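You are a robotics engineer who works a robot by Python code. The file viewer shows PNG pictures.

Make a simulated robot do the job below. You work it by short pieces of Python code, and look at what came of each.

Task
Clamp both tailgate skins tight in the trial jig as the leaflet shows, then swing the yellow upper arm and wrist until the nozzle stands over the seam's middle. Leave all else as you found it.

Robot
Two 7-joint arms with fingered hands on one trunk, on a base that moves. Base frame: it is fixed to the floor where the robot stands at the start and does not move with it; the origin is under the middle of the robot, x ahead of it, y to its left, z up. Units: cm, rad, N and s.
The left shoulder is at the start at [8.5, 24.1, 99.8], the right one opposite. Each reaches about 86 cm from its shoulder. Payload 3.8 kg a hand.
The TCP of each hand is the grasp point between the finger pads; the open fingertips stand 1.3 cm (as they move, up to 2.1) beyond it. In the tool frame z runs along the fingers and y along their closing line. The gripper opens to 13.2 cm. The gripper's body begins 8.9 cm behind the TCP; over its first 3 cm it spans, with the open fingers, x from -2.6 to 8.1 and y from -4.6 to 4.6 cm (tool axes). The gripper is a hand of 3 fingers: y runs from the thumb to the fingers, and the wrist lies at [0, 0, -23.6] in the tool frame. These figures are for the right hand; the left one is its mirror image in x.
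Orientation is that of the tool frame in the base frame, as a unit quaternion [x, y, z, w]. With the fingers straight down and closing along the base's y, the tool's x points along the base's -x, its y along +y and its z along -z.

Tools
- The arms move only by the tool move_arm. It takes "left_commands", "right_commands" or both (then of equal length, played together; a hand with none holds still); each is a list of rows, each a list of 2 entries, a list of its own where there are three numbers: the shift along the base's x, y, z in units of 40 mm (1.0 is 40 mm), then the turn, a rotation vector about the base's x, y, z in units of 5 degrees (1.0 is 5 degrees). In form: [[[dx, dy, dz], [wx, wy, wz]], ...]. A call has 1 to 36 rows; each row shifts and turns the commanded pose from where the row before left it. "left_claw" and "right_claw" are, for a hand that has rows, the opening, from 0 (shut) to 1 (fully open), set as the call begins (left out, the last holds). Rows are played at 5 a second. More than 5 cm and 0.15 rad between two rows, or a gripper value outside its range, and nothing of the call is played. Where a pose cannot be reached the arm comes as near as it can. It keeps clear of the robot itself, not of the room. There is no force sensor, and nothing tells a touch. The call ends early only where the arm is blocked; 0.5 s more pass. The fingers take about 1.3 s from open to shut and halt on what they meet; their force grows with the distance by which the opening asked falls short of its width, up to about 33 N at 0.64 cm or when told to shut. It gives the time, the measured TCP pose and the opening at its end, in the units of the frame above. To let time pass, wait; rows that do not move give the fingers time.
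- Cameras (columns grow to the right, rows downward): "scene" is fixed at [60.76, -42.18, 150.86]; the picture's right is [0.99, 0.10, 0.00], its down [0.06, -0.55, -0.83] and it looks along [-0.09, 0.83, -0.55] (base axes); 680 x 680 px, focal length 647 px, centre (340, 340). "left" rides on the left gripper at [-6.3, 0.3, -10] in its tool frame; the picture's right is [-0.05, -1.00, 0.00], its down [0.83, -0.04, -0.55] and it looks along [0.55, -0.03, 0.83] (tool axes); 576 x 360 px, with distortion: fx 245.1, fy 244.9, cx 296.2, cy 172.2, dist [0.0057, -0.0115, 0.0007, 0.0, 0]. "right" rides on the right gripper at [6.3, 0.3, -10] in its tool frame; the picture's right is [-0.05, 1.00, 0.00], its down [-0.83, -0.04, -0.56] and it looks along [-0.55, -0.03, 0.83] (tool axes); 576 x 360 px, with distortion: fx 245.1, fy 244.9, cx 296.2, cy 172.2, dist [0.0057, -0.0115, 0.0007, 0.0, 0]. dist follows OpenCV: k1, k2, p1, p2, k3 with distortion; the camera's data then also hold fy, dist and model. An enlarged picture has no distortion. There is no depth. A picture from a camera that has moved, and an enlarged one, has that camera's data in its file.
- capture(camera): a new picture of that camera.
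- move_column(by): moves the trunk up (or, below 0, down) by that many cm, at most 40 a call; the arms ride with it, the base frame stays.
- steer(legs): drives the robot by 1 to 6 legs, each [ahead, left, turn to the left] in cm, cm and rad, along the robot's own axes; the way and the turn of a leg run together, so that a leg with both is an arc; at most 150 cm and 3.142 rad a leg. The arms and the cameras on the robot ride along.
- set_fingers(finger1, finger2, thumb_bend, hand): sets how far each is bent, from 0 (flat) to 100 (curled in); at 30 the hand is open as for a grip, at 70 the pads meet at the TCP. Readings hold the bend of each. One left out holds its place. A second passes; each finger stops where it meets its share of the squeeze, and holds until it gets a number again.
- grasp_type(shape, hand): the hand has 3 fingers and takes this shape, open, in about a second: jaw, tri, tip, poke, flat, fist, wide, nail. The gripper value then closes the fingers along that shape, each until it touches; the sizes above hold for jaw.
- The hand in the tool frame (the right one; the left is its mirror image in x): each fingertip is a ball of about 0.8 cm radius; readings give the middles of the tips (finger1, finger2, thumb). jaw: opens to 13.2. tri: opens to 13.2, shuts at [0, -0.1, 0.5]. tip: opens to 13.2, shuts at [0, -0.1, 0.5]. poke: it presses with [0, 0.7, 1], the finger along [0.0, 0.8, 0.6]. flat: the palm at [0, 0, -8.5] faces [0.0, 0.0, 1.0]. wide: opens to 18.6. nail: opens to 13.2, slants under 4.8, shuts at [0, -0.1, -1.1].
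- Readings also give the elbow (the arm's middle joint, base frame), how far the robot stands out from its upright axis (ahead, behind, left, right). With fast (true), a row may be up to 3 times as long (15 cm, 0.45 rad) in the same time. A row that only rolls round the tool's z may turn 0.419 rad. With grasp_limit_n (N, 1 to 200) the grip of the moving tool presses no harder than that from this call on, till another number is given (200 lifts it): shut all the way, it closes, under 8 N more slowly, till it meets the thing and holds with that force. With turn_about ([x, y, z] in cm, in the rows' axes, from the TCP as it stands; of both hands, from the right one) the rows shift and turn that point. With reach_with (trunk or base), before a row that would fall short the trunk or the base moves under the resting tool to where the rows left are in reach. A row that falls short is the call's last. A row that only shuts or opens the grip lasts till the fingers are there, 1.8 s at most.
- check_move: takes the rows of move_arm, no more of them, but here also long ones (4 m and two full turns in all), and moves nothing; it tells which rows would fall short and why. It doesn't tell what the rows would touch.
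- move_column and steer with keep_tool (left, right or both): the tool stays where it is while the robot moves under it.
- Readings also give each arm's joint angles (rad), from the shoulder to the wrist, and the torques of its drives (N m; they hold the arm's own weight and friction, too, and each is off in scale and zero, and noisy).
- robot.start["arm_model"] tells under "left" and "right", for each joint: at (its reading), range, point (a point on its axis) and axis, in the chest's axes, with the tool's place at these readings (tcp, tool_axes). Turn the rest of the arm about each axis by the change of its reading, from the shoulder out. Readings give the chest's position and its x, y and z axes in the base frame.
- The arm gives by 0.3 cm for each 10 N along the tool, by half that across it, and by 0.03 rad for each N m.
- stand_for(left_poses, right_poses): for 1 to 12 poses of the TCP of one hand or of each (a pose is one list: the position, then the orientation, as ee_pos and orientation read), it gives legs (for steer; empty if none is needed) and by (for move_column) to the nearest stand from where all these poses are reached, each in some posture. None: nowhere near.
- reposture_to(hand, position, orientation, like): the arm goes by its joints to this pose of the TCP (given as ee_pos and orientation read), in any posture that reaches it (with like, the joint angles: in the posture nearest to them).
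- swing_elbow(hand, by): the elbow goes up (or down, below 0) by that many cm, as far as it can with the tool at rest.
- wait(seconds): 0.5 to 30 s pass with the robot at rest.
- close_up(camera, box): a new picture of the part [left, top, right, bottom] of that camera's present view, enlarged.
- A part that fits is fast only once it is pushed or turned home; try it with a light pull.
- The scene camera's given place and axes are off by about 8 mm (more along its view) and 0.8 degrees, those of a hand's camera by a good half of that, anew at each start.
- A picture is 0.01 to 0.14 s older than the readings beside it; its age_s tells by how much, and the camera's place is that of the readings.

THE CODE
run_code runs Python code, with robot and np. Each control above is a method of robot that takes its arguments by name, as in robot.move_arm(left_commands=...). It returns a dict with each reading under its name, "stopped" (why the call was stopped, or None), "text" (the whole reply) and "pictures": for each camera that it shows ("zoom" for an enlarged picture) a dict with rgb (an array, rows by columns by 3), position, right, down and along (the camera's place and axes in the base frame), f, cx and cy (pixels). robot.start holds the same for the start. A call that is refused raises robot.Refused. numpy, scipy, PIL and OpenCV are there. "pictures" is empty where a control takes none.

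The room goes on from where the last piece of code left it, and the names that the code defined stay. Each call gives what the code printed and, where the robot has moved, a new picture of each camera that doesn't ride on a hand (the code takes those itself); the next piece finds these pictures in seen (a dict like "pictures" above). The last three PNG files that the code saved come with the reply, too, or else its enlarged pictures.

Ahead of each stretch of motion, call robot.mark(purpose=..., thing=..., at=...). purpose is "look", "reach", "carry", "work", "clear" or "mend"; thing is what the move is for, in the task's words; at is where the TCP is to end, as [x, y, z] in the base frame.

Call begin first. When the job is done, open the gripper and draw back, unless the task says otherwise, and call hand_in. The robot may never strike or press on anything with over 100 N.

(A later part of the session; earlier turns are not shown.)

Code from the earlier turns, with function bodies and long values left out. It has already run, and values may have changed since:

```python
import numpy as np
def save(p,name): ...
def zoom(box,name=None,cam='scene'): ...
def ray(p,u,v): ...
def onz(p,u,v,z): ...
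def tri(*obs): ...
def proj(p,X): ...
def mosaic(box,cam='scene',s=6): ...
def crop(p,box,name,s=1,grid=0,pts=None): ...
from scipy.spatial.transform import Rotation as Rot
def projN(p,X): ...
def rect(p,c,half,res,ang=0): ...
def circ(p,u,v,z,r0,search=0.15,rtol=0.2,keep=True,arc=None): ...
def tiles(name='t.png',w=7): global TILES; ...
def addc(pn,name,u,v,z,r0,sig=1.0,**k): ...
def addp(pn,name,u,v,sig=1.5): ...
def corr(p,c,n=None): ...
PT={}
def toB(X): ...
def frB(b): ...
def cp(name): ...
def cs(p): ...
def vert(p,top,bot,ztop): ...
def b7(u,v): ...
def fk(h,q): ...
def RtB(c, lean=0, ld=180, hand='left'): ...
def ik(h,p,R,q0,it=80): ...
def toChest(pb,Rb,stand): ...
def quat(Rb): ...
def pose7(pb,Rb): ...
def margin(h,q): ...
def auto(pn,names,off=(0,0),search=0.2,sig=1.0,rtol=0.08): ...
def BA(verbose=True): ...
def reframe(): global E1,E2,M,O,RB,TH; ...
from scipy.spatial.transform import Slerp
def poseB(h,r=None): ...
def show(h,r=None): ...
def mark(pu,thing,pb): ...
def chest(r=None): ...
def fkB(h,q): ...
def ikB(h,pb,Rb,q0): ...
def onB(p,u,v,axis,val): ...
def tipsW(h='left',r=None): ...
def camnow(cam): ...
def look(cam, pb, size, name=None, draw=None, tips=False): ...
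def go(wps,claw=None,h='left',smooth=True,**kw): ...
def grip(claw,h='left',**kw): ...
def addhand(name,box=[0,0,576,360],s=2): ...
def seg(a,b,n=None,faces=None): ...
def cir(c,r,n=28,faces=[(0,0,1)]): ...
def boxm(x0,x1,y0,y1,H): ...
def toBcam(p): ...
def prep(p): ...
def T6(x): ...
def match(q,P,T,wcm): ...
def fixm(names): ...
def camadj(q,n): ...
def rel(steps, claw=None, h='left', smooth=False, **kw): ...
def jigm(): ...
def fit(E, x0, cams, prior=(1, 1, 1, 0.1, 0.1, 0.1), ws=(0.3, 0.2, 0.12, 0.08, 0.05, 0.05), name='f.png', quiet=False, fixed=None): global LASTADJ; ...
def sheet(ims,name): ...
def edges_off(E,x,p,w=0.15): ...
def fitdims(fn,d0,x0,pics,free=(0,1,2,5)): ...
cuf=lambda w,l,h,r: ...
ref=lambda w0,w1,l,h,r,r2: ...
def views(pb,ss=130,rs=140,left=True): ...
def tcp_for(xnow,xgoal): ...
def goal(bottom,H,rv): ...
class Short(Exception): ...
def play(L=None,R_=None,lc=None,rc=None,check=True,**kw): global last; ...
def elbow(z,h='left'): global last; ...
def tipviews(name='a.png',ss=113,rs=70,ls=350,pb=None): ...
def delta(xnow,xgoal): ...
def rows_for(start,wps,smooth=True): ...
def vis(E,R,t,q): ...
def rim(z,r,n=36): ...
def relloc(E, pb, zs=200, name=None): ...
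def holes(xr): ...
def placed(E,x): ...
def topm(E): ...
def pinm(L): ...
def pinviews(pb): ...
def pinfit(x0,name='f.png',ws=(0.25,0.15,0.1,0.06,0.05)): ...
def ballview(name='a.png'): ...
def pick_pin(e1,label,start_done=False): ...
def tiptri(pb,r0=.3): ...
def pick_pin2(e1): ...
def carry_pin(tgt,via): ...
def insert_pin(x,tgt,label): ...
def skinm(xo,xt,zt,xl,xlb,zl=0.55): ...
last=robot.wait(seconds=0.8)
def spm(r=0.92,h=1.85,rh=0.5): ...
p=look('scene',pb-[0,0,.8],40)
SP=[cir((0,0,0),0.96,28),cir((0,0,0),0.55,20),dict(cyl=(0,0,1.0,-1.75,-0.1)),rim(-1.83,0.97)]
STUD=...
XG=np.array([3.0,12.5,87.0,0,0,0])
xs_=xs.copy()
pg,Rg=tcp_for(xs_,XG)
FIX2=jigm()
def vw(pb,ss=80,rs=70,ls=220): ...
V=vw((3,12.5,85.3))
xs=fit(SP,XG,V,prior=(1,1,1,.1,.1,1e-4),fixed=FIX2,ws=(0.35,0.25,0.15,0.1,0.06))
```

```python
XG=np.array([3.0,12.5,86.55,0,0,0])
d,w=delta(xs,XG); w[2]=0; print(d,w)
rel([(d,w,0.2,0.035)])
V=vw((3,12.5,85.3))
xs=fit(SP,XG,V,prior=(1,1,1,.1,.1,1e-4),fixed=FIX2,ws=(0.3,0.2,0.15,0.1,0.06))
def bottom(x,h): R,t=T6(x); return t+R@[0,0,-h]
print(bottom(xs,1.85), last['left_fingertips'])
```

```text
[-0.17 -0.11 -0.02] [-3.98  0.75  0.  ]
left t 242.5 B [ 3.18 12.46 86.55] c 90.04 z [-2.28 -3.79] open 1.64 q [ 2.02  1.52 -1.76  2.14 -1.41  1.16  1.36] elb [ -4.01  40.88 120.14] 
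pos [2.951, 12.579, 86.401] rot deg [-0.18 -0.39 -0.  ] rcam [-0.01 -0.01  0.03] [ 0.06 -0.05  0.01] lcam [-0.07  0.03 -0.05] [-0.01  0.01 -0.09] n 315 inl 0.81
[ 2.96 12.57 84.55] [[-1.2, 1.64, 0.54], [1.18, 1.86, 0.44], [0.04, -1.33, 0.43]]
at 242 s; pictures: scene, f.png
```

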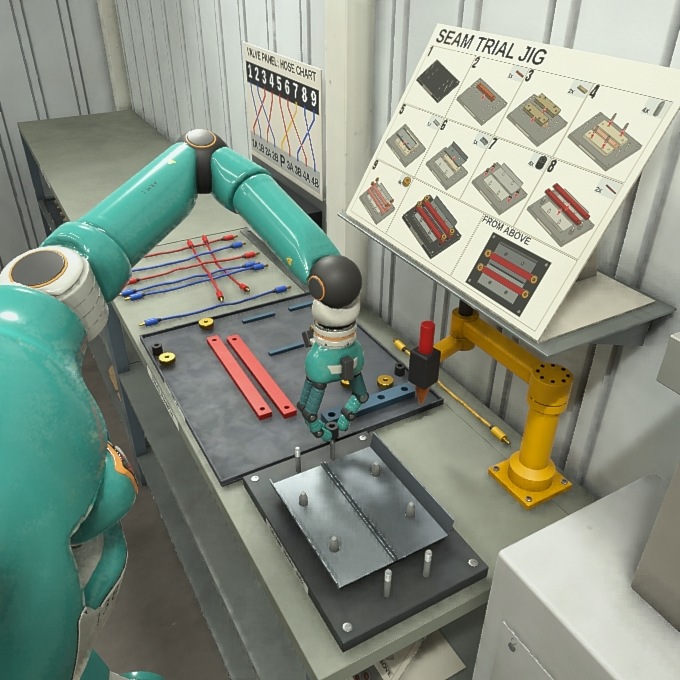

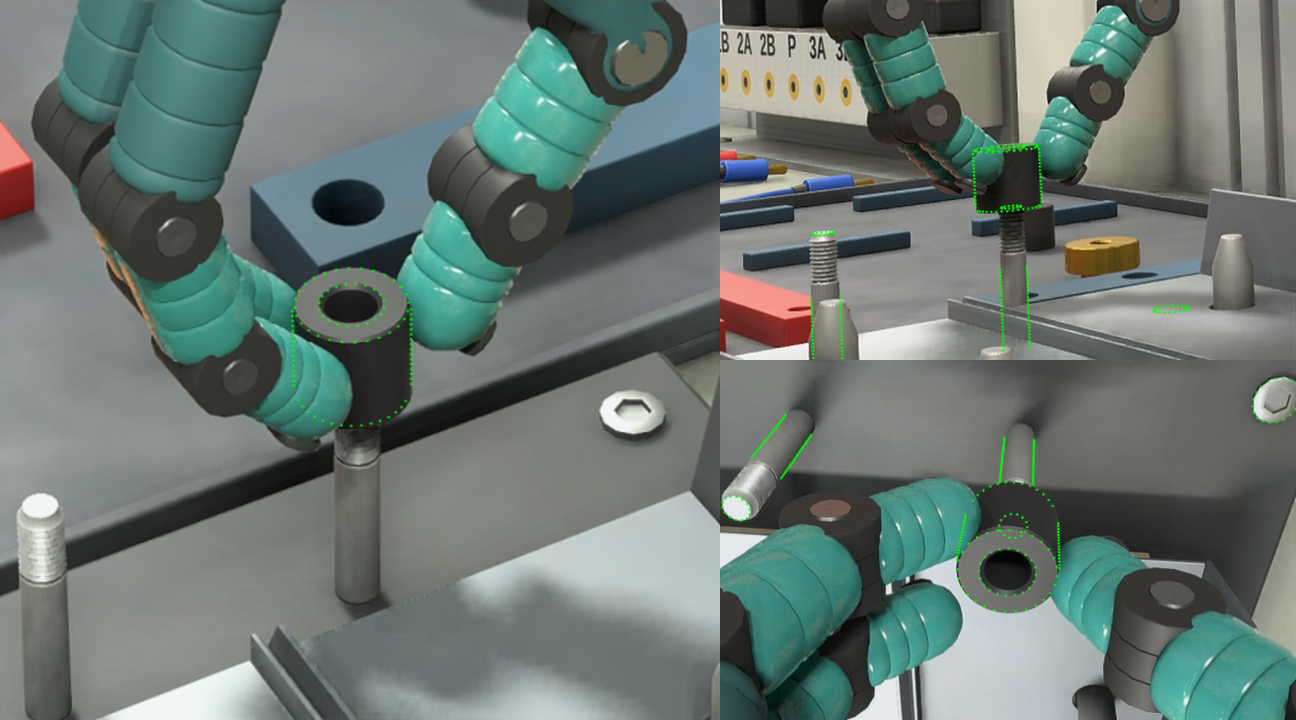

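```python
mark('carry','spacer',(3.22,12.4,82.5))
rel([((0.04,-0.05,-1.0),None,0.25)])
V=vw((3,12.5,84.5))
xs=fit(SP,xs+[0.04,-0.05,-1,0,0,0],V,prior=(1,1,1,.1,.1,1e-4),fixed=FIX2,ws=(0.3,0.2,0.15,0.1,0.06))
b=bottom(xs,1.85); print(b)
assert b[2]<83.8 and np.linalg.norm(b[:2]-[3,12.5])<0.15
rel([((0,0,-(b[2]-80.35)),None,0.6)])
V=vw((3,12.5,82))
xs=fit(SP,[3,12.5,82.2,0,0,0],V,prior=(1,1,1,.1,.1,1e-4),fixed=FIX2,ws=(0.3,0.2,0.15,0.1,0.06))
```

```text
left t 243.7 B [ 3.35 12.37 85.55] c 90.05 z [-2.43 -3.74] open 1.64 q [ 2.    1.51 -1.77  2.13 -1.43  1.14  1.36] elb [ -3.6   40.78 119.27] 
pos [3.024, 12.548, 85.433] rot deg [-0.3  -0.49 -0.  ] rcam [-0.    0.    0.03] [ 0.06 -0.02  0.01] lcam [-0.    0.02 -0.07] [ 0.   -0.03 -0.02] n 315 inl 0.81
[ 3.04 12.54 83.58]
left t 245.3 B [ 3.36 12.42 82.41] c 90.04 z [-2.28 -3.79] open 1.64 q [ 1.93  1.48 -1.78  2.12 -1.49  1.08  1.38] elb [ -3.18  40.01 118.45] 
pos [3.082, 12.529, 82.265] rot deg [-1.01  0.26  0.  ] rcam [0.01 0.02 0.01] [ 0.05 -0.12  0.02] lcam [-0.03  0.02 -0.08] [ 0.02 -0.    0.01] n 262 inl 0.75
at 245 s; pictures: scene, f.png
```

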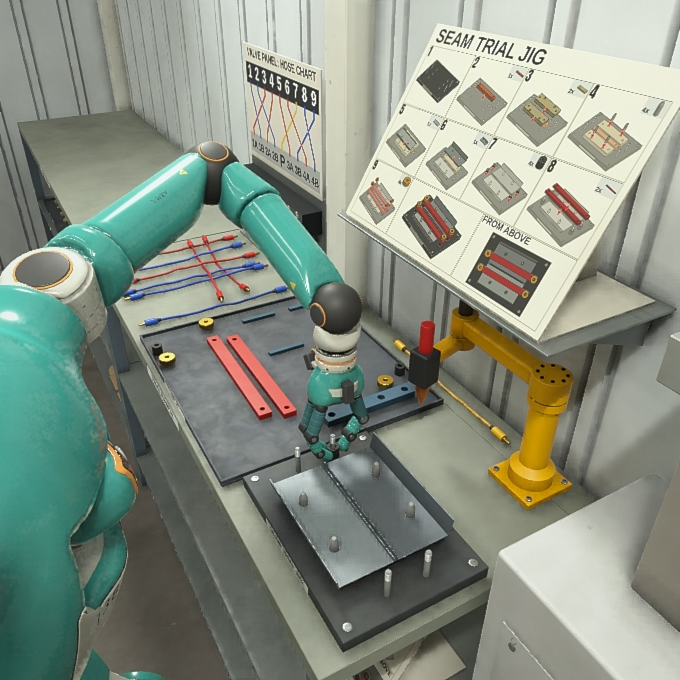

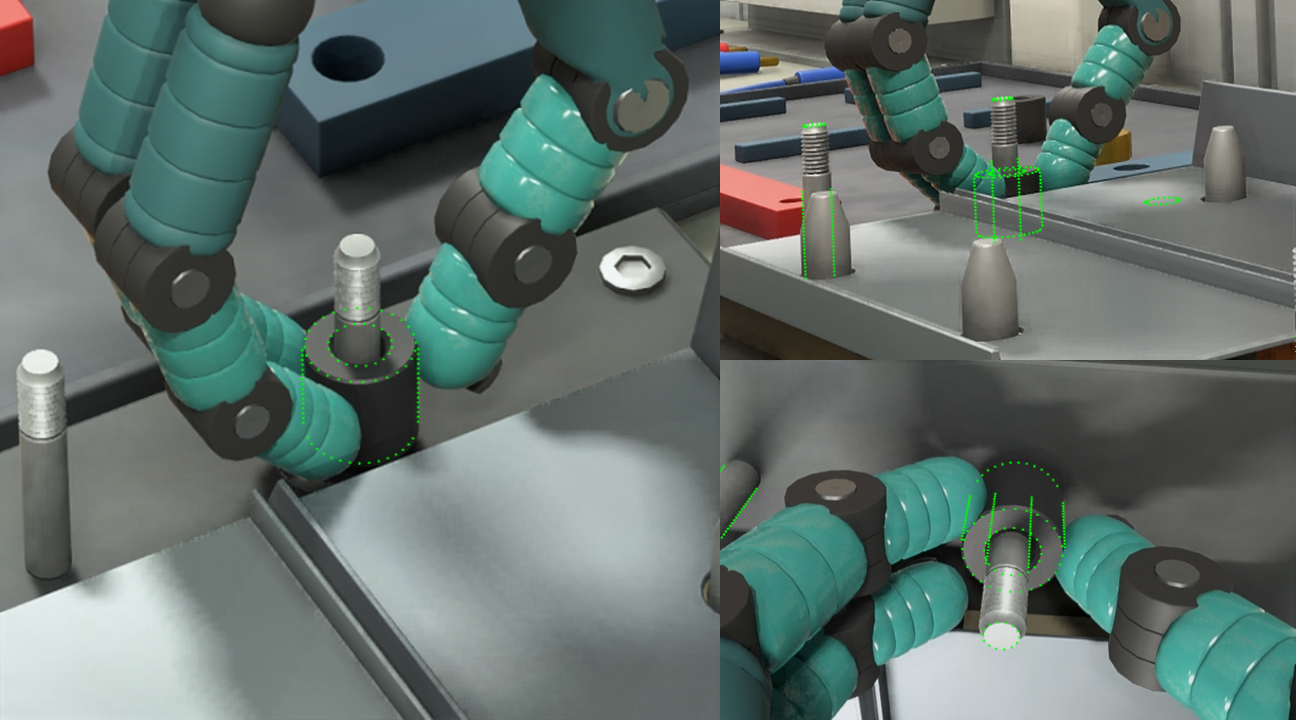

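```python
mark('clear','spacer',(3.5,16,84))
grip(3.3/13.2)
mark('reach','spacer',(17.98,39.68,81.8))
Rg=RtB(90,2,0)
go([((3.36,12.8,83.4),None,0.8),((3.6,17,84),None,2.2),((10,33.5,83.4),Rg,3.4),((17.5,39.4,82.6),Rg,2.6),((17.98,39.68,81.8),Rg,0.6)])
xB=relloc(SP,toB(PT['spB']),name='b.png'); print(xB)
look('scene',(3,12.5,81.5),70,'a.png')
```

```text
left t 246.4 B [ 3.34 12.41 82.44] c 90.04 z [-2.28 -3.79] open 3.17 q [ 1.93  1.48 -1.78  2.12 -1.49  1.08  1.38] elb [ -3.18  40.01 118.45] 
tips [[-1.19, 2.39, 0.54], [1.2, 2.54, 0.51], [-0.05, -2.51, 0.48]] [60.0, 60.0, 61.0]
left t 250.3 B [17.88 39.63 81.81] c 89.97 z [-2.3 -0.3] open 3.19 q [ 1.82  1.7  -1.9   1.38 -1.17  1.14  0.32] elb [ -7.54  45.86 117.8 ] 
[17.77 39.76 80.38]
at 250 s; pictures: scene, b.png, a.png
```

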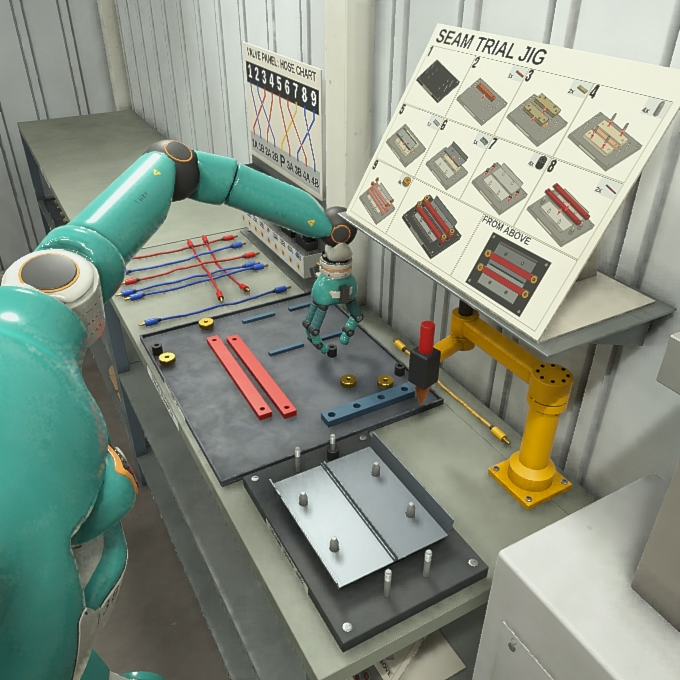

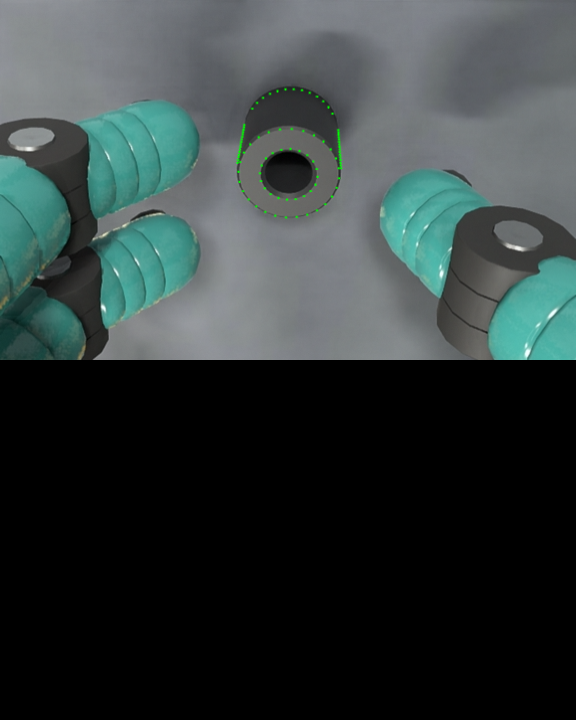

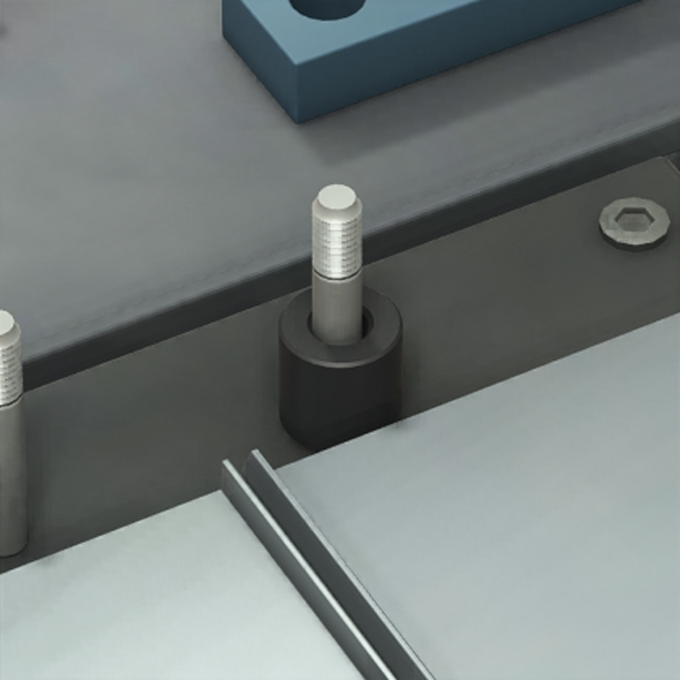

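```python
def pick_sp(xc,zt=80.25,force=10):
    p,R=poseB('left'); tgt=np.array([xc[0],xc[1],zt-0.5])-R@np.array([0,0.23,0.5]); d=tgt-p
    mark('reach','spacer',tgt)
    rel([((d[0],d[1],d[2]*0.5),None,0.45),((0,0,d[2]*0.5),None,0.3)])
    grip(0,grasp_limit_n=force)
    print('tipsB',[toB(t) for t in tipsW()])
    return np.array([xc[0],xc[1],80.38,0,0,0])
xs=pick_sp(xB)
V=[(look('scene',xs[:3]-[0,0,.7],70),'s'),(look('left',xs[:3]-[0,0,.7],200),'l')]
xs=fit(SP,xs,V,prior=(1,1,.05,.05,.05,1e-4),fixed=[],ws=(0.25,0.15,0.1,0.06),name='a.png')
assert 1.2<last['left_opening']<2.1
XG=np.array([3.0,-12.49,87.0,0,0,0]); xs_=xs.copy(); xs_[3:]=0
pg,Rg=tcp_for(xs_,XG)
mark('carry','spacer',pg)
p=poseB('left')[0]
go([(p+[0,0,1],None,0.5),((15.5,39,83.2),None,1.6),((7.5,33.5,84),Rg,2.8),((3.5,21,87.6),Rg,3.2),(pg+[0,3,0.7],Rg,3.2),(pg+[0,0.3,0.3],Rg,1.3),(pg,Rg,0.4)])
V=vw((3,-12.5,85.3),ss=90,rs=90)
xs=fit(SP,XG,V,prior=(1,1,1,.1,.1,1e-4),fixed=FIX2,ws=(0.35,0.25,0.15,0.1,0.06)); print(bottom(xs,1.85), last['left_fingertips'])
```

```text
left t 251.6 B [18.   39.53 80.08] c 90.02 z [-2.35 -0.2 ] open 3.19 q [ 1.78  1.67 -1.91  1.36 -1.16  1.1   0.31] elb [ -6.87  45.55 117.24] 
left t 252.9 B [17.99 39.52 80.09] c 89.97 z [-2.35 -0.2 ] open 1.02 q [ 1.78  1.67 -1.91  1.36 -1.16  1.1   0.31] elb [ -7.15  45.77 117.36] 
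tips [[-1.19, 1.31, 0.64], [1.15, 1.19, 0.49], [-0.1, -1.61, 0.45]] [67.0, 68.0, 66.0]
tipsB [array([16.66, 40.71, 79.5 ]), array([16.78, 38.37, 79.65]), array([19.58, 39.62, 79.57])]
pos [17.951, 39.665, 80.415] rot deg [1.47 0.62 0.  ] rcam [ 0. -0. -0.] [0. 0. 0.] lcam [-0.04  0.01 -0.03] [ 0.01  0.01 -0.01] n 97 inl 0.80
Traceback (most recent call last):
  File "code133", line 11, in <module>
    assert 1.2<last['left_opening']<2.1
           ^^^^^^^^^^^^^^^^^^^^^^^^^^^^
AssertionError
at 253 s; pictures: scene, a.png
```

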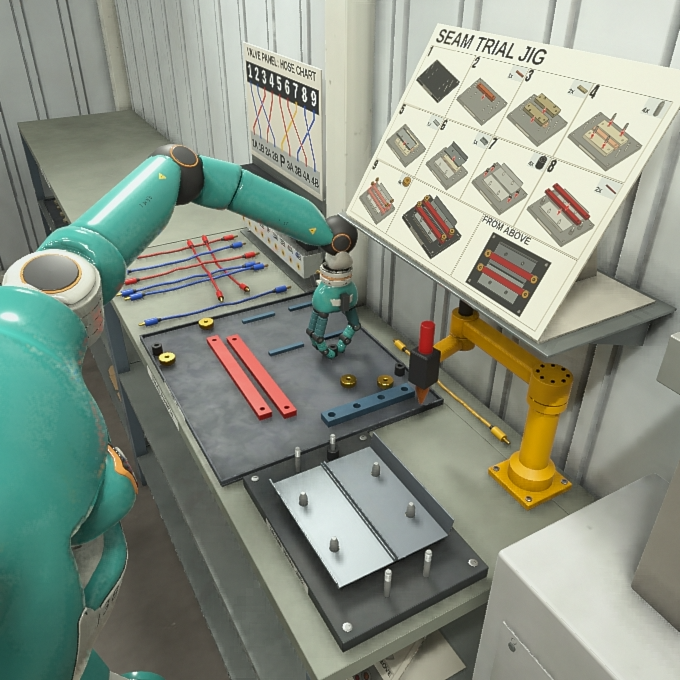

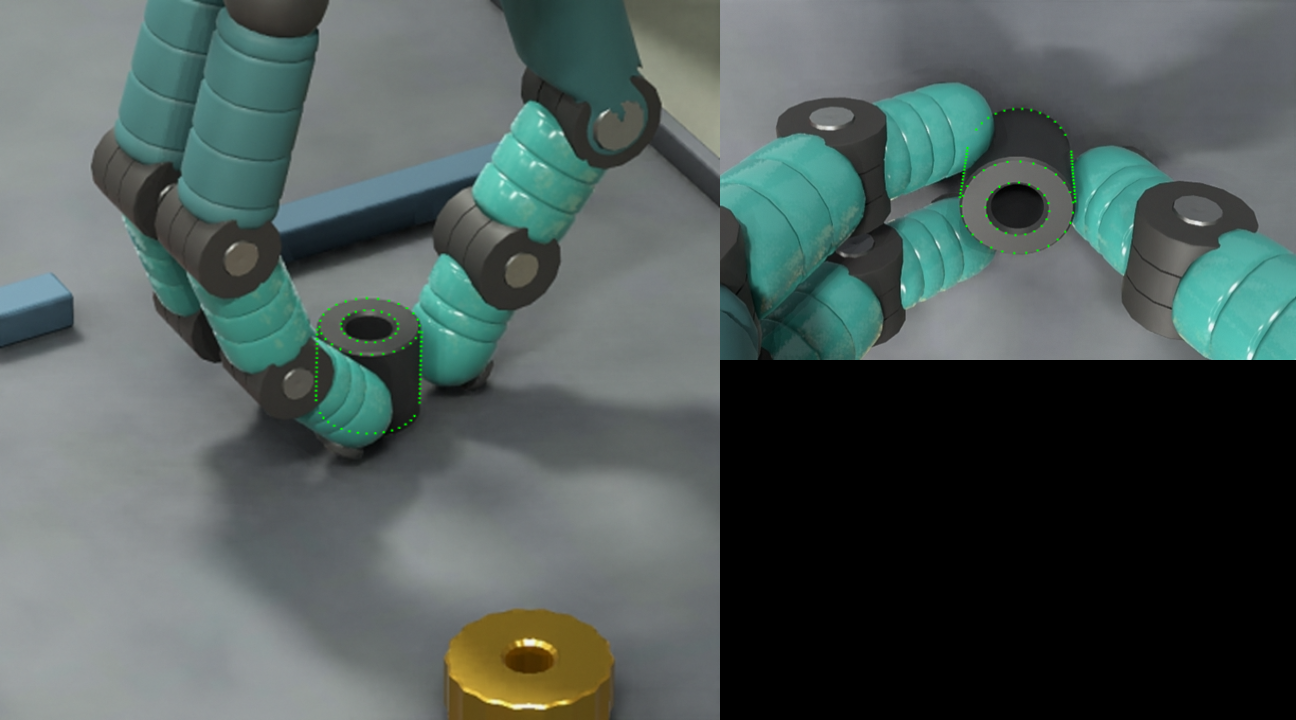

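```python
XG=np.array([3.0,-12.49,87.0,0,0,0]); xs_=xs.copy(); xs_[3:]=0
pg,Rg=tcp_for(xs_,XG)
mark('carry','spacer',pg)
p=poseB('left')[0]
go([(p+[0,0,1],None,0.5),((15.5,39,83.2),None,1.6),((7.5,33.5,84),Rg,2.8),((3.5,21,87.6),Rg,3.2),(pg+[0,3,0.7],Rg,3.2),(pg+[0,0.3,0.3],Rg,1.3),(pg,Rg,0.4)])
V=vw((3,-12.5,85.3),ss=90,rs=90)
xs=fit(SP,XG,V,prior=(1,1,1,.1,.1,1e-4),fixed=FIX2,ws=(0.35,0.25,0.15,0.1,0.06)); print(bottom(xs,1.85), last['left_fingertips'])
```

```text
left t 259.4 B [  2.97 -12.41  86.8 ] c 89.97 z [-2.35 -0.2 ] open 0.97 q [ 2.08  0.73 -1.66  1.54 -1.31  1.28  1.57] elb [  1.5   16.72 118.29] 
pos [2.804, -12.267, 87.042] rot deg [-0.03 -1.21 -0.  ] rcam [-0.   -0.01  0.03] [ 0.03 -0.08  0.  ] lcam [-0.05 -0.01  0.06] [-0.08  0.01 -0.03] n 370 inl 0.92
[  2.84 -12.27  85.19] [[-1.19, 1.31, 0.64], [1.18, 1.16, 0.51], [0.0, -1.51, 0.42]]
at 259 s; pictures: scene, f.png
```

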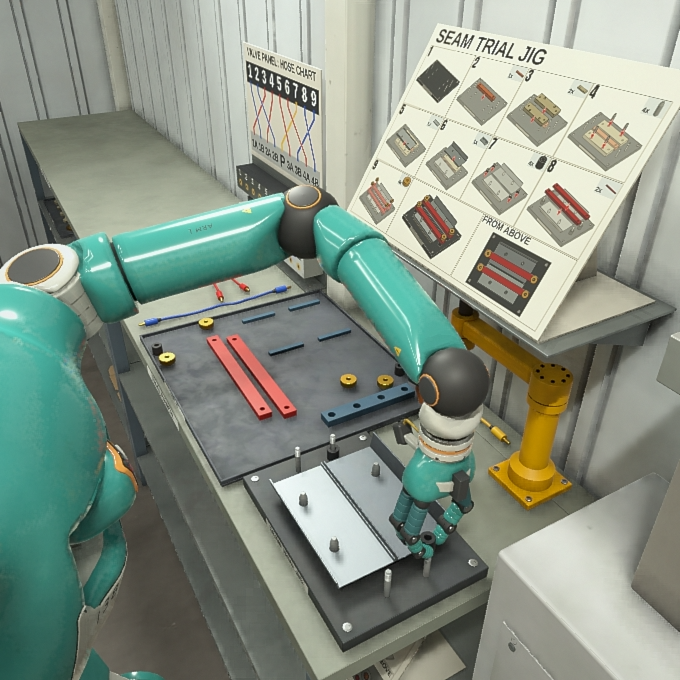

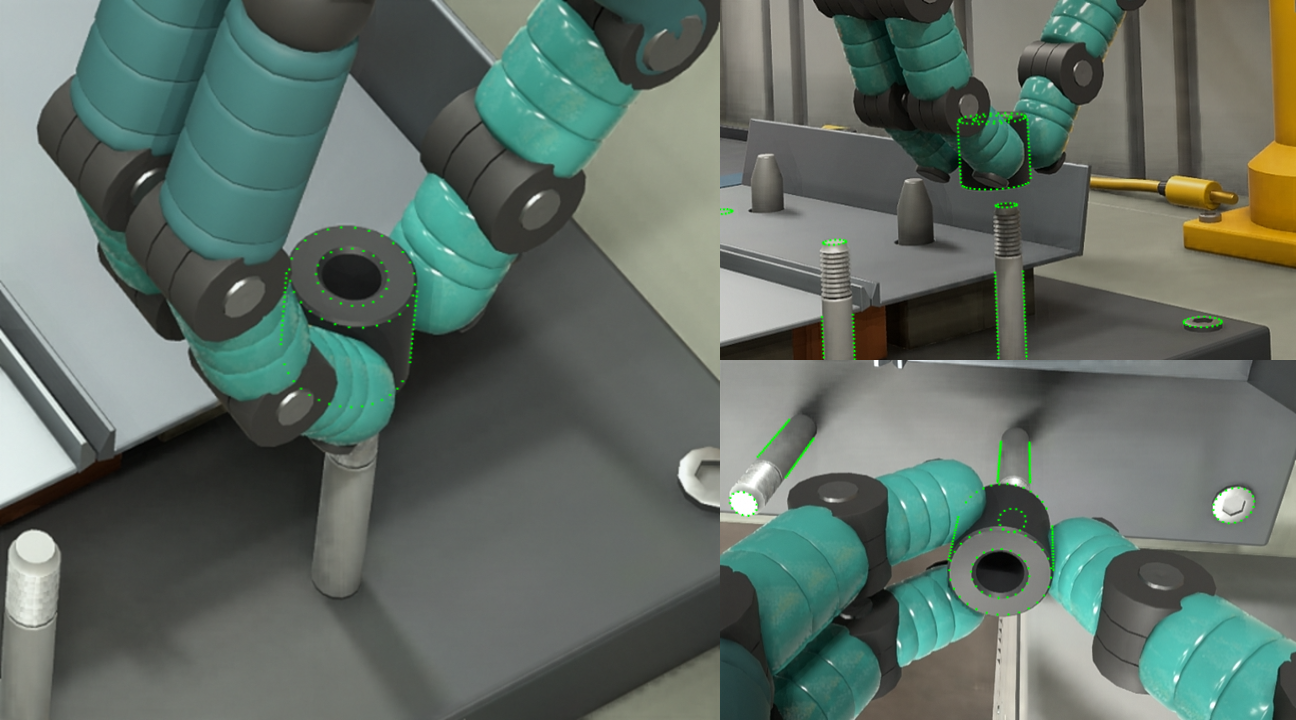

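```python
def fitsp(x0,S,dz=0.8):
    V=vw((S[0],S[1],x0[2]-1.3),ss=90,rs=90 if S[1]<0 else 70)
    return fit(SP,x0,V,prior=(1,1,1,.1,.1,1e-4),fixed=FIX2,ws=(0.3,0.2,0.15,0.1,0.06))
def seat_sp(xs,S):
    mark('carry','spacer',(S[0]+.2,S[1],82.2))
    for it in range(2):
        b=bottom(xs,1.85); e=S[:2]-b[:2]
        if np.linalg.norm(e)<0.12 and b[2]<85.0: break
        XG=np.array([S[0],S[1],86.62,0,0,0]); d,w=delta(xs,XG); w[2]=0
        if np.linalg.norm(w)<1.8: w=None; d=np.r_[e,86.62-xs[2]]; XG=xs+np.r_[d,0,0,0]
        rel([(d,w,0.25,0.035)]); xs=fitsp(XG,S); print('bottom',bottom(xs,1.85))
    b=bottom(xs,1.85); e=S[:2]-b[:2]; assert np.linalg.norm(e)<0.17
    d=np.r_[e*0.8,83.6-b[2]]; rel([(d,None,0.28)]); xs=fitsp(xs+np.r_[d,0,0,0],S); b=bottom(xs,1.85); print('bottom',b)
    assert b[2]<83.9 and np.linalg.norm(b[:2]-S[:2])<0.16
    rel([((0,0,80.35-b[2]),None,0.65)]); xs=fitsp(np.array([S[0],S[1],82.2,0,0,0]),S); return xs
xs=seat_sp(xs,STUD['Rb'])
```

```text
left t 260.2 B [  3.21 -12.52  86.52] c 89.97 z [-2.35 -0.2 ] open 0.97 q [ 2.08  0.72 -1.66  1.53 -1.31  1.28  1.57] elb [  1.44  16.55 117.98] 
pos [2.924, -12.422, 86.686] rot deg [-1.05 -0.32 -0.  ] rcam [0.01 0.   0.03] [ 0.04 -0.09  0.01] lcam [-0.12  0.06  0.01] [-0.03  0.01 -0.05] n 354 inl 0.90
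bottom [  2.93 -12.46  84.84]
left t 261.4 B [  3.19 -12.51  85.11] c 90.02 z [-2.35 -0.2 ] open 0.97 q [ 2.06  0.71 -1.67  1.52 -1.33  1.26  1.57] elb [  1.66  15.94 117.08] 
pos [2.983, -12.577, 85.348] rot deg [ 0.73 -0.6   0.  ] rcam [ 0.01 -0.    0.05] [ 0.05 -0.06 -0.  ] lcam [0.06 0.11 0.01] [ 0.01 -0.06 -0.04] n 356 inl 0.88
bottom [  3.   -12.55  83.5 ]
left t 262.9 B [  3.18 -12.58  82.02] c 90.02 z [-2.35 -0.2 ] open 0.99 q [ 2.01  0.68 -1.69  1.51 -1.37  1.22  1.58] elb [  1.8   15.87 115.52] 
pos [2.93, -12.529, 82.301] rot deg [ 0.99 -0.23  0.  ] rcam [0.01 0.01 0.03] [ 0.04 -0.08 -0.  ] lcam [-0.09  0.1   0.05] [ 0.02 -0.01 -0.04] n 298 inl 0.83
at 263 s; pictures: scene, f.png
```

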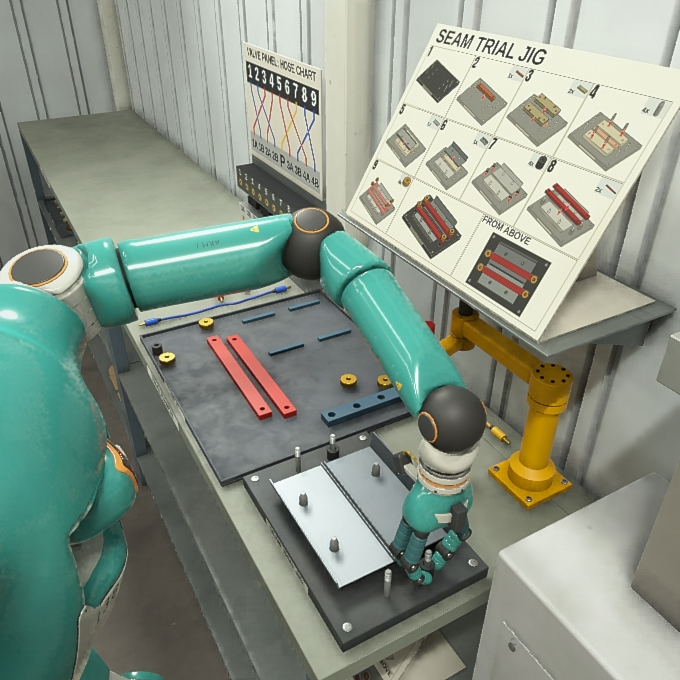

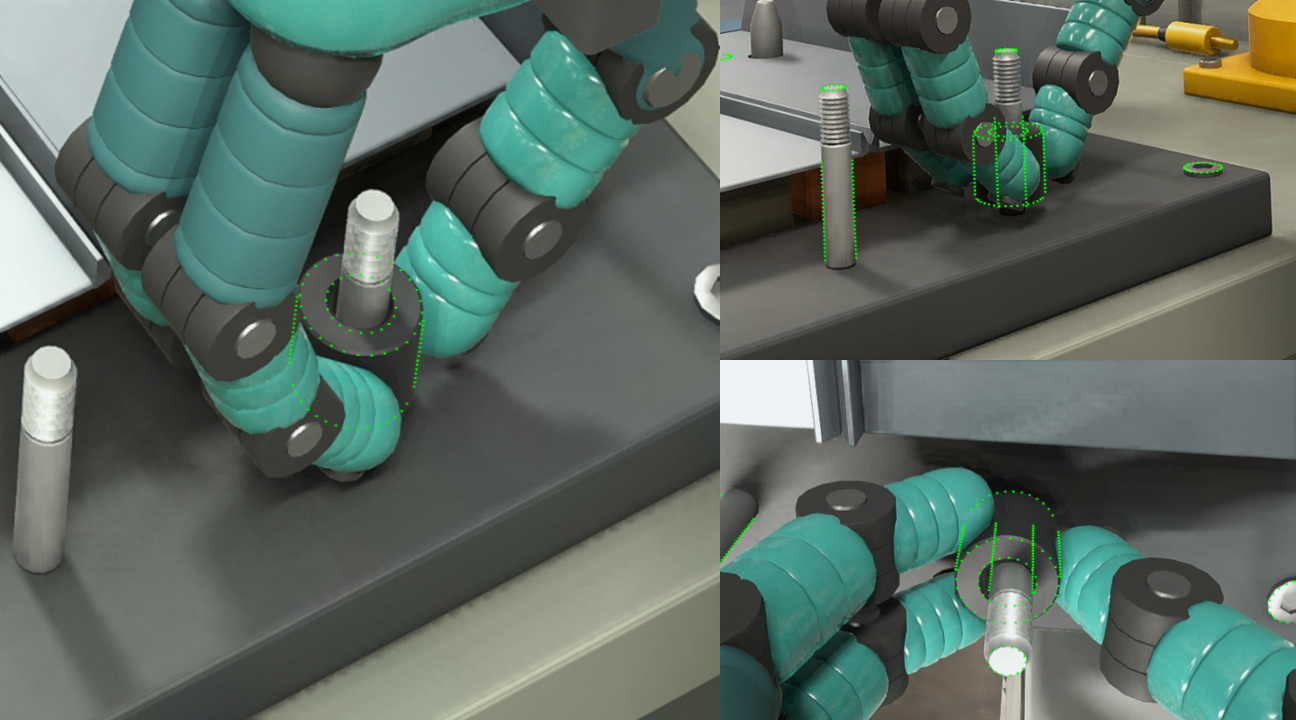

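```python
mark('clear','spacer',(3.2,-12.5,86.5))
grip(3.2/13.2)
mark('reach','spacer',(9,31,83))
RC=RtB(160,10,165)
go([((3.2,-12.6,85.8),None,1.5),((3.4,-9,87.5),RtB(95,2,90),2.5),((4,15,87.2),RtB(140,7,165),3.6),((6,25,84.5),RC,2.8),((9,31,83),RC,2.0)])
elbow(103)
print(toB(last['chest position']))
look('scene',(3,-12.5,81.5),90,'a.png')
```

```text
left t 264.0 B [  3.16 -12.59  82.01] c 89.97 z [-2.35 -0.2 ] open 3.07 q [ 2.01  0.68 -1.69  1.51 -1.37  1.22  1.58] elb [  1.8   15.87 115.52] 
tips [[-1.24, 2.43, 0.59], [1.18, 2.41, 0.53], [0.02, -2.49, 0.39]] [60.0, 60.0, 61.0]
left t 268.7 B [ 9.04 30.85 82.97] c 159.90 z [ 9.62 -2.51] open 3.12 q [ 1.88  1.95 -1.89  2.09 -1.63  0.96  2.15] elb [-14.3   50.24 119.48] 
left t 269.2 B [ 9.03 30.81 82.99] c 159.90 z [ 9.62 -2.51] open 3.12 q [ 1.89  1.95 -1.89  2.1  -1.63  0.96  2.15] elb [-14.3   50.24 119.48] 
[-42.56   2.71 110.94]
at 269 s; pictures: scene, a.png
```

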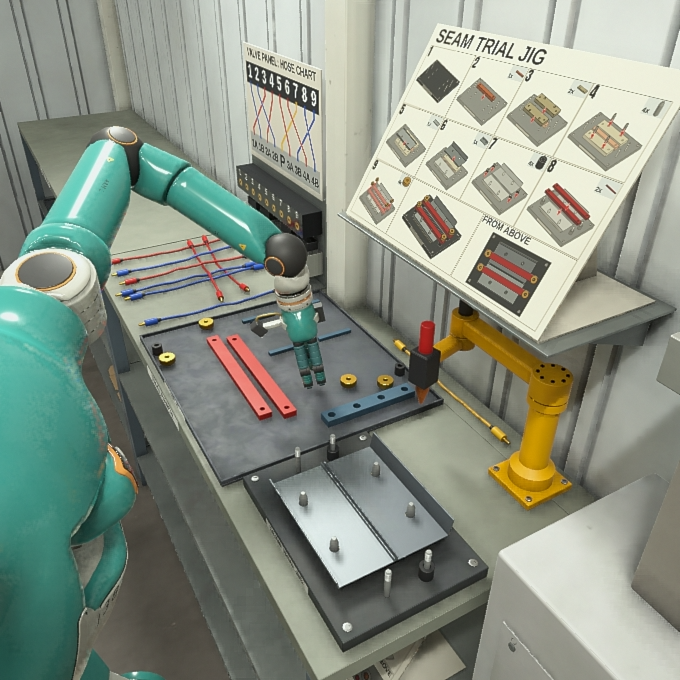

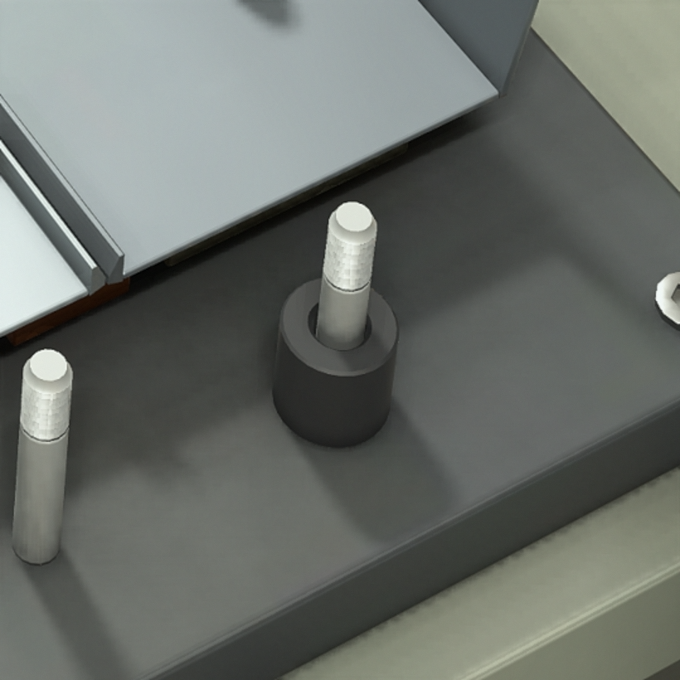

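```python
print(last['text'][:300]); print([ (k,last[k]) for k in last if k not in robot.start])
def nulltrace(pb,Rb,q0,sgn,n=60,step=0.08):
    q=np.array(q0,float); out=[]; prev=None
    for i in range(n):
        pp,RR,pts,ax=fk('left',q); J=np.vstack([np.cross(ax,pp-pts).T,30*ax.T]); nv=np.linalg.svd(J)[2][-1]
        if prev is None: nv*=sgn*np.sign(nv[2])
        elif nv@prev<0: nv=-nv
        prev=nv; q,e=ikB('left',pb,Rb,q+step*nv)
        if e>0.3: break
        out.append((q.copy(),fkB('left',q)[2][3]))
    return out
p,R=poseB('left'); q0=last['left_joint angles']
for s in (1,-1):
    o=nulltrace(p,R,q0,s)
    for q,e in o[::5]: print(s,q,e)
```

```text
t: 269.2
left_ee_pos: [48.3, 51.1, 82.99]
left_orientation: [0.988, 0.125, 0.085, -0.019]
left_opening: 3.12
left_shape: jaw
left_bend: [60.0, 60.0, 61.0]
left_fingertips: [[-1.24, 2.43, 0.59], [1.18, 2.41, 0.53], [0.02, -2.49, 0.39]]
left_joint angles: [1.885, 1.953, -1.885, 2.096, -1.63, 0.956, 2.
[('left hand out of reach, approached as far as the arm can', 'row 1')]
1 [ 1.83  1.95 -1.83  2.1  -1.62  0.96  2.16] [-14.31  50.25 119.72]
1 [ 1.55  1.95 -1.54  2.1  -1.6   0.95  2.16] [-14.26  50.18 119.88]
1 [ 1.27  1.95 -1.26  2.1  -1.58  0.94  2.16] [-14.23  50.1  120.03]
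1 [ 0.99  1.96 -0.98  2.09 -1.56  0.93  2.16] [-14.21  49.99 120.22]
1 [ 0.7   1.96 -0.7   2.08 -1.54  0.92  2.15] [-14.16  49.82 120.47]
1 [ 0.41  1.98 -0.42  2.06 -1.52  0.89  2.15] [-14.08  49.47 121.03]
1 [ 0.13  2.06 -0.19  2.04 -1.45  0.81  2.14] [-13.62  48.09 123.05]
1 [-0.04  2.26 -0.18  2.03 -1.28  0.59  2.07] [-12.35  43.88 127.39]
1 [-0.13  2.44 -0.22  2.02 -1.03  0.41  1.91] [-11.21  39.45 130.2 ]
1 [-0.18  2.56 -0.26  2.02 -0.74  0.31  1.67] [-10.42  36.1  131.51]
1 [-0.19  2.58 -0.27  2.02 -0.64  0.29  1.59] [-10.24  35.32 131.73]
1 [-0.19  2.57 -0.27  2.02 -0.7   0.31  1.64] [-10.36  35.83 131.59]
-1 [ 1.94  1.95 -1.94  2.1  -1.63  0.96  2.16] [-14.34  50.28 119.66]
-1 [ 2.22  1.96 -2.22  2.09 -1.65  0.97  2.15] [-14.4   50.34 119.45]
-1 [ 2.51  1.97 -2.51  2.07 -1.67  0.98  2.15] [-14.53  50.44 119.13]
-1 [ 2.69  1.98 -2.68  2.06 -1.68  1.    2.15] [-14.67  50.56 118.75]
-1 [ 2.74  1.98 -2.73  2.06 -1.69  1.    2.15] [-14.69  50.59 118.61]
-1 [ 2.57  1.97 -2.57  2.07 -1.67  0.99  2.15] [-14.58  50.48 119.01]
-1 [ 2.63  1.97 -2.62  2.07 -1.68  0.99  2.15] [-14.61  50.51 118.9 ]
-1 [ 2.68  1.98 -2.68  2.06 -1.68  1.    2.15] [-14.65  50.55 118.77]
-1 [ 2.74  1.98 -2.73  2.06 -1.69  1.    2.15] [-14.69  50.59 118.61]
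-1 [ 2.57  1.97 -2.57  2.07 -1.67  0.99  2.15] [-14.58  50.48 119.01]
-1 [ 2.63  1.97 -2.62  2.07 -1.68  0.99  2.15] [-14.61  50.51 118.9 ]
-1 [ 2.68  1.98 -2.68  2.06 -1.68  1.    2.15] [-14.65  50.55 118.77]
at 269 s; pictures: none, as the robot has not moved
```

```python
def follow(q,p0,R0,p1,R1,n=12):
    sl=Slerp([0,1],Rot.from_matrix([R0,R1]))
    for t in np.linspace(0,1,n+1)[1:]: q,e=ikB('left',p0+(np.array(p1)-p0)*t,sl(t).as_matrix(),q)
    return q
q1=follow(q0,p,R,(16,29.5,82.2),RC); print(q1,fkB('left',q1)[2][3])
o=nulltrace(np.array((16,29.5,82.2)),RC,q1,1,n=70)
for q,e in o[::6]: print(q,e)
qq=[q for q,e in o if e[2]<103][0]
q2=follow(qq,np.array((16,29.5,82.2)),RC,(26,28,80.2),RC); print(q2,fkB('left',q2)[2][3:6])
```

```text
[ 1.88  1.76 -1.88  1.82 -1.51  0.94  2.05] [ -9.13  46.91 118.91]
[ 1.83  1.76 -1.82  1.82 -1.51  0.95  2.05] [ -9.19  47.04 118.67]
[ 1.52  1.77 -1.46  1.83 -1.53  1.    2.05] [ -9.51  47.68 117.28]
[ 1.21  1.75 -1.1   1.82 -1.56  1.06  2.05] [ -9.81  48.26 115.73]
[ 0.91  1.7  -0.74  1.81 -1.6   1.14  2.05] [-10.2   48.9  113.59]
[ 0.66  1.59 -0.38  1.79 -1.69  1.28  2.04] [-10.73  49.5  109.77]
[ 0.55  1.38 -0.09  1.79 -1.85  1.51  1.99] [-11.36  49.11 103.45]
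[ 0.56  1.13  0.13  1.79 -2.06  1.76  1.89] [-11.69  46.41  96.47]
[ 0.62  0.88  0.31  1.79 -2.31  1.98  1.72] [-11.55  41.6   90.75]
[ 0.64  0.85  0.33  1.79 -2.34  2.01  1.7 ] [-11.5   40.84  90.12]
[ 0.64  0.85  0.33  1.79 -2.34  2.01  1.7 ] [-11.5   40.84  90.12]
[ 0.64  0.85  0.33  1.79 -2.34  2.01  1.7 ] [-11.5   40.84  90.12]
[ 0.64  0.85  0.33  1.79 -2.34  2.01  1.7 ] [-11.5   40.84  90.12]
[ 0.95  1.17 -0.3   1.31 -2.01  1.54  1.74] [[ -5.04  41.52 100.44]
 [  4.63  39.08 100.66]
 [ 21.98  29.05 103.48]]
at 269 s; pictures: none, as the robot has not moved
```

```python
mark('reach','spacer',(16,29.7,82.3))
go([((16,29.7,82.3),RC,2.0)])
elbow(102)
print([ (k,last[k]) for k in last if k not in robot.start])
```

```text
left t 270.8 B [16.02 29.97 82.46] c 159.90 z [ 9.62 -2.51] open 3.12 q [ 1.99  1.76 -1.99  1.81 -1.49  0.93  2.03] elb [ -9.31  46.9  119.32] 
left t 273.9 B [16.03 29.95 82.42] c 160.01 z [ 9.62 -2.5 ] open 3.13 q [ 0.54  1.33 -0.03  1.77 -1.89  1.56  1.96] elb [-11.66  48.99 101.99] 
[]
at 274 s; pictures: scene
```

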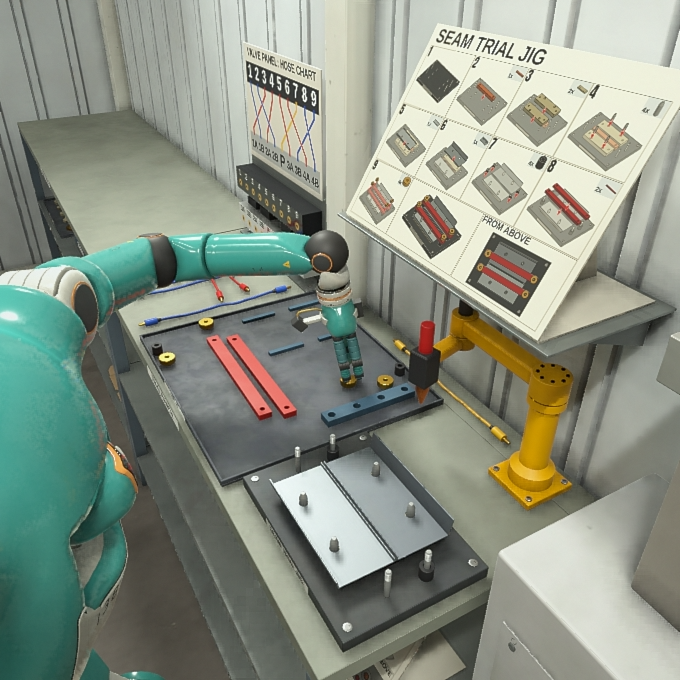

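```python
xC=toB(PT['spC']); tg=np.array([xC[0],xC[1],79.85])-RC@np.array([0,0.23,0.5]); print(tg)
mark('reach','spacer',tg+[0,0,1.15])
go([((23,28.9,82.0),RC,1.8),(tg+[-0.3,0.1,1.4],RC,1.0),(tg+[0,0,1.15],RC,0.4)])
xC=relloc(SP,xC,name='b.png'); print(xC)
tipviews('a.png',ss=70,rs=60,ls=250,pb=xC)
```

```text
[25.93 28.14 80.35]
left t 276.5 B [26.03 27.96 81.48] c 159.91 z [ 9.57 -2.61] open 3.17 q [ 0.96  1.17 -0.29  1.3  -2.    1.57  1.74] elb [ -4.7   41.34 100.87] 
[25.93 28.03 80.38]
tipsB [array([24.19, 26.06, 80.76]), array([26.39, 25.27, 81.13]), array([26.96, 30.27, 81.14])]
at 277 s; pictures: scene, b.png, tt.png, a.png
```

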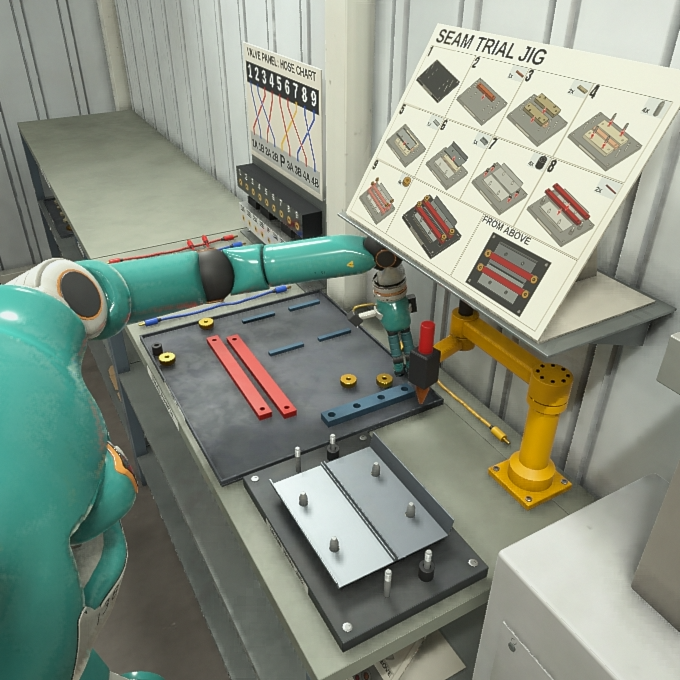

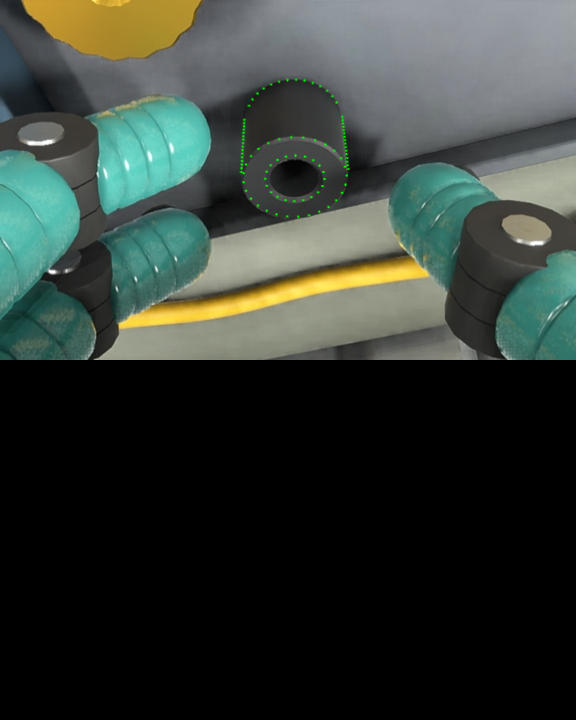

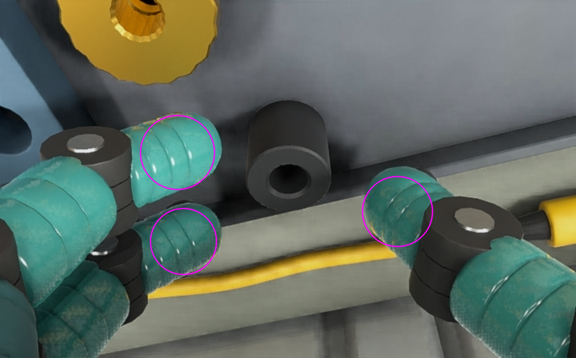

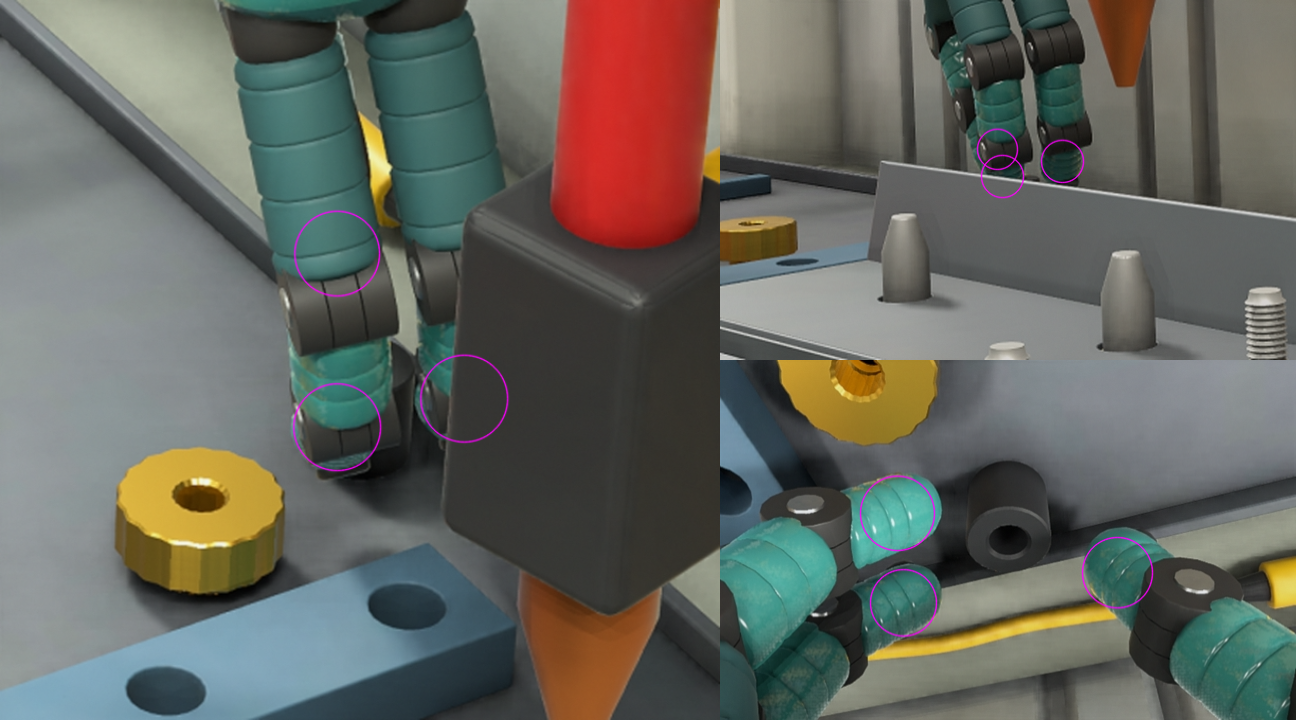

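```python
p,R=poseB('left'); R2=Rot.from_euler('z',6,degrees=True).as_matrix()@R
tgt=np.array([xC[0]-0.03,xC[1],79.82])-R2@np.array([0,0.23,0.5]); d=tgt-p
mark('reach','spacer',tgt)
rel([((d[0],d[1],d[2]*0.35),(0,0,6),0.3,0.06),((0,0,d[2]*0.65),None,0.3)])
print('tipsB',[toB(t) for t in tipsW()])
grip(0,grasp_limit_n=10)
print('tipsB',[toB(t) for t in tipsW()])
xs=np.array([xC[0],xC[1],80.38,0,0,0])
V=[(look('left',xs[:3]-[0,0,.7],200),'s')]
xs=fit(SP,xs,V,prior=(1,1,.03,.1,.1,1e-4),fixed=[],ws=(0.25,0.15,0.1,0.06),name='a.png')
```

```text
left t 277.9 B [25.72 28.18 80.26] c 165.48 z [ 9.82 -1.58] open 3.17 q [ 0.95  1.16 -0.29  1.31 -2.03  1.56  1.84] elb [ -5.05  41.3  100.39] 
tipsB [array([24.07, 26.12, 79.53]), array([26.34, 25.54, 79.9 ]), array([26.43, 30.58, 79.92])]
left t 279.2 B [25.73 28.19 80.28] c 165.48 z [ 9.82 -1.58] open 1.07 q [ 0.95  1.16 -0.29  1.31 -2.03  1.56  1.84] elb [ -5.05  41.55 100.39] 
tips [[-1.21, 1.32, 0.58], [1.23, 1.56, 0.58], [0.01, -1.55, 0.4]] [67.0, 66.0, 67.0]
tipsB [array([24.35, 27.19, 79.48]), array([26.61, 26.36, 79.9 ]), array([26.19, 29.68, 79.91])]
pos [26.028, 27.949, 80.419] rot deg [-0.01 -1.3  -0.  ] rcam [0. 0. 0.] [0. 0. 0.] lcam [0. 0. 0.] [0. 0. 0.] n 42 inl 0.86
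at 279 s; pictures: scene, a.png
```

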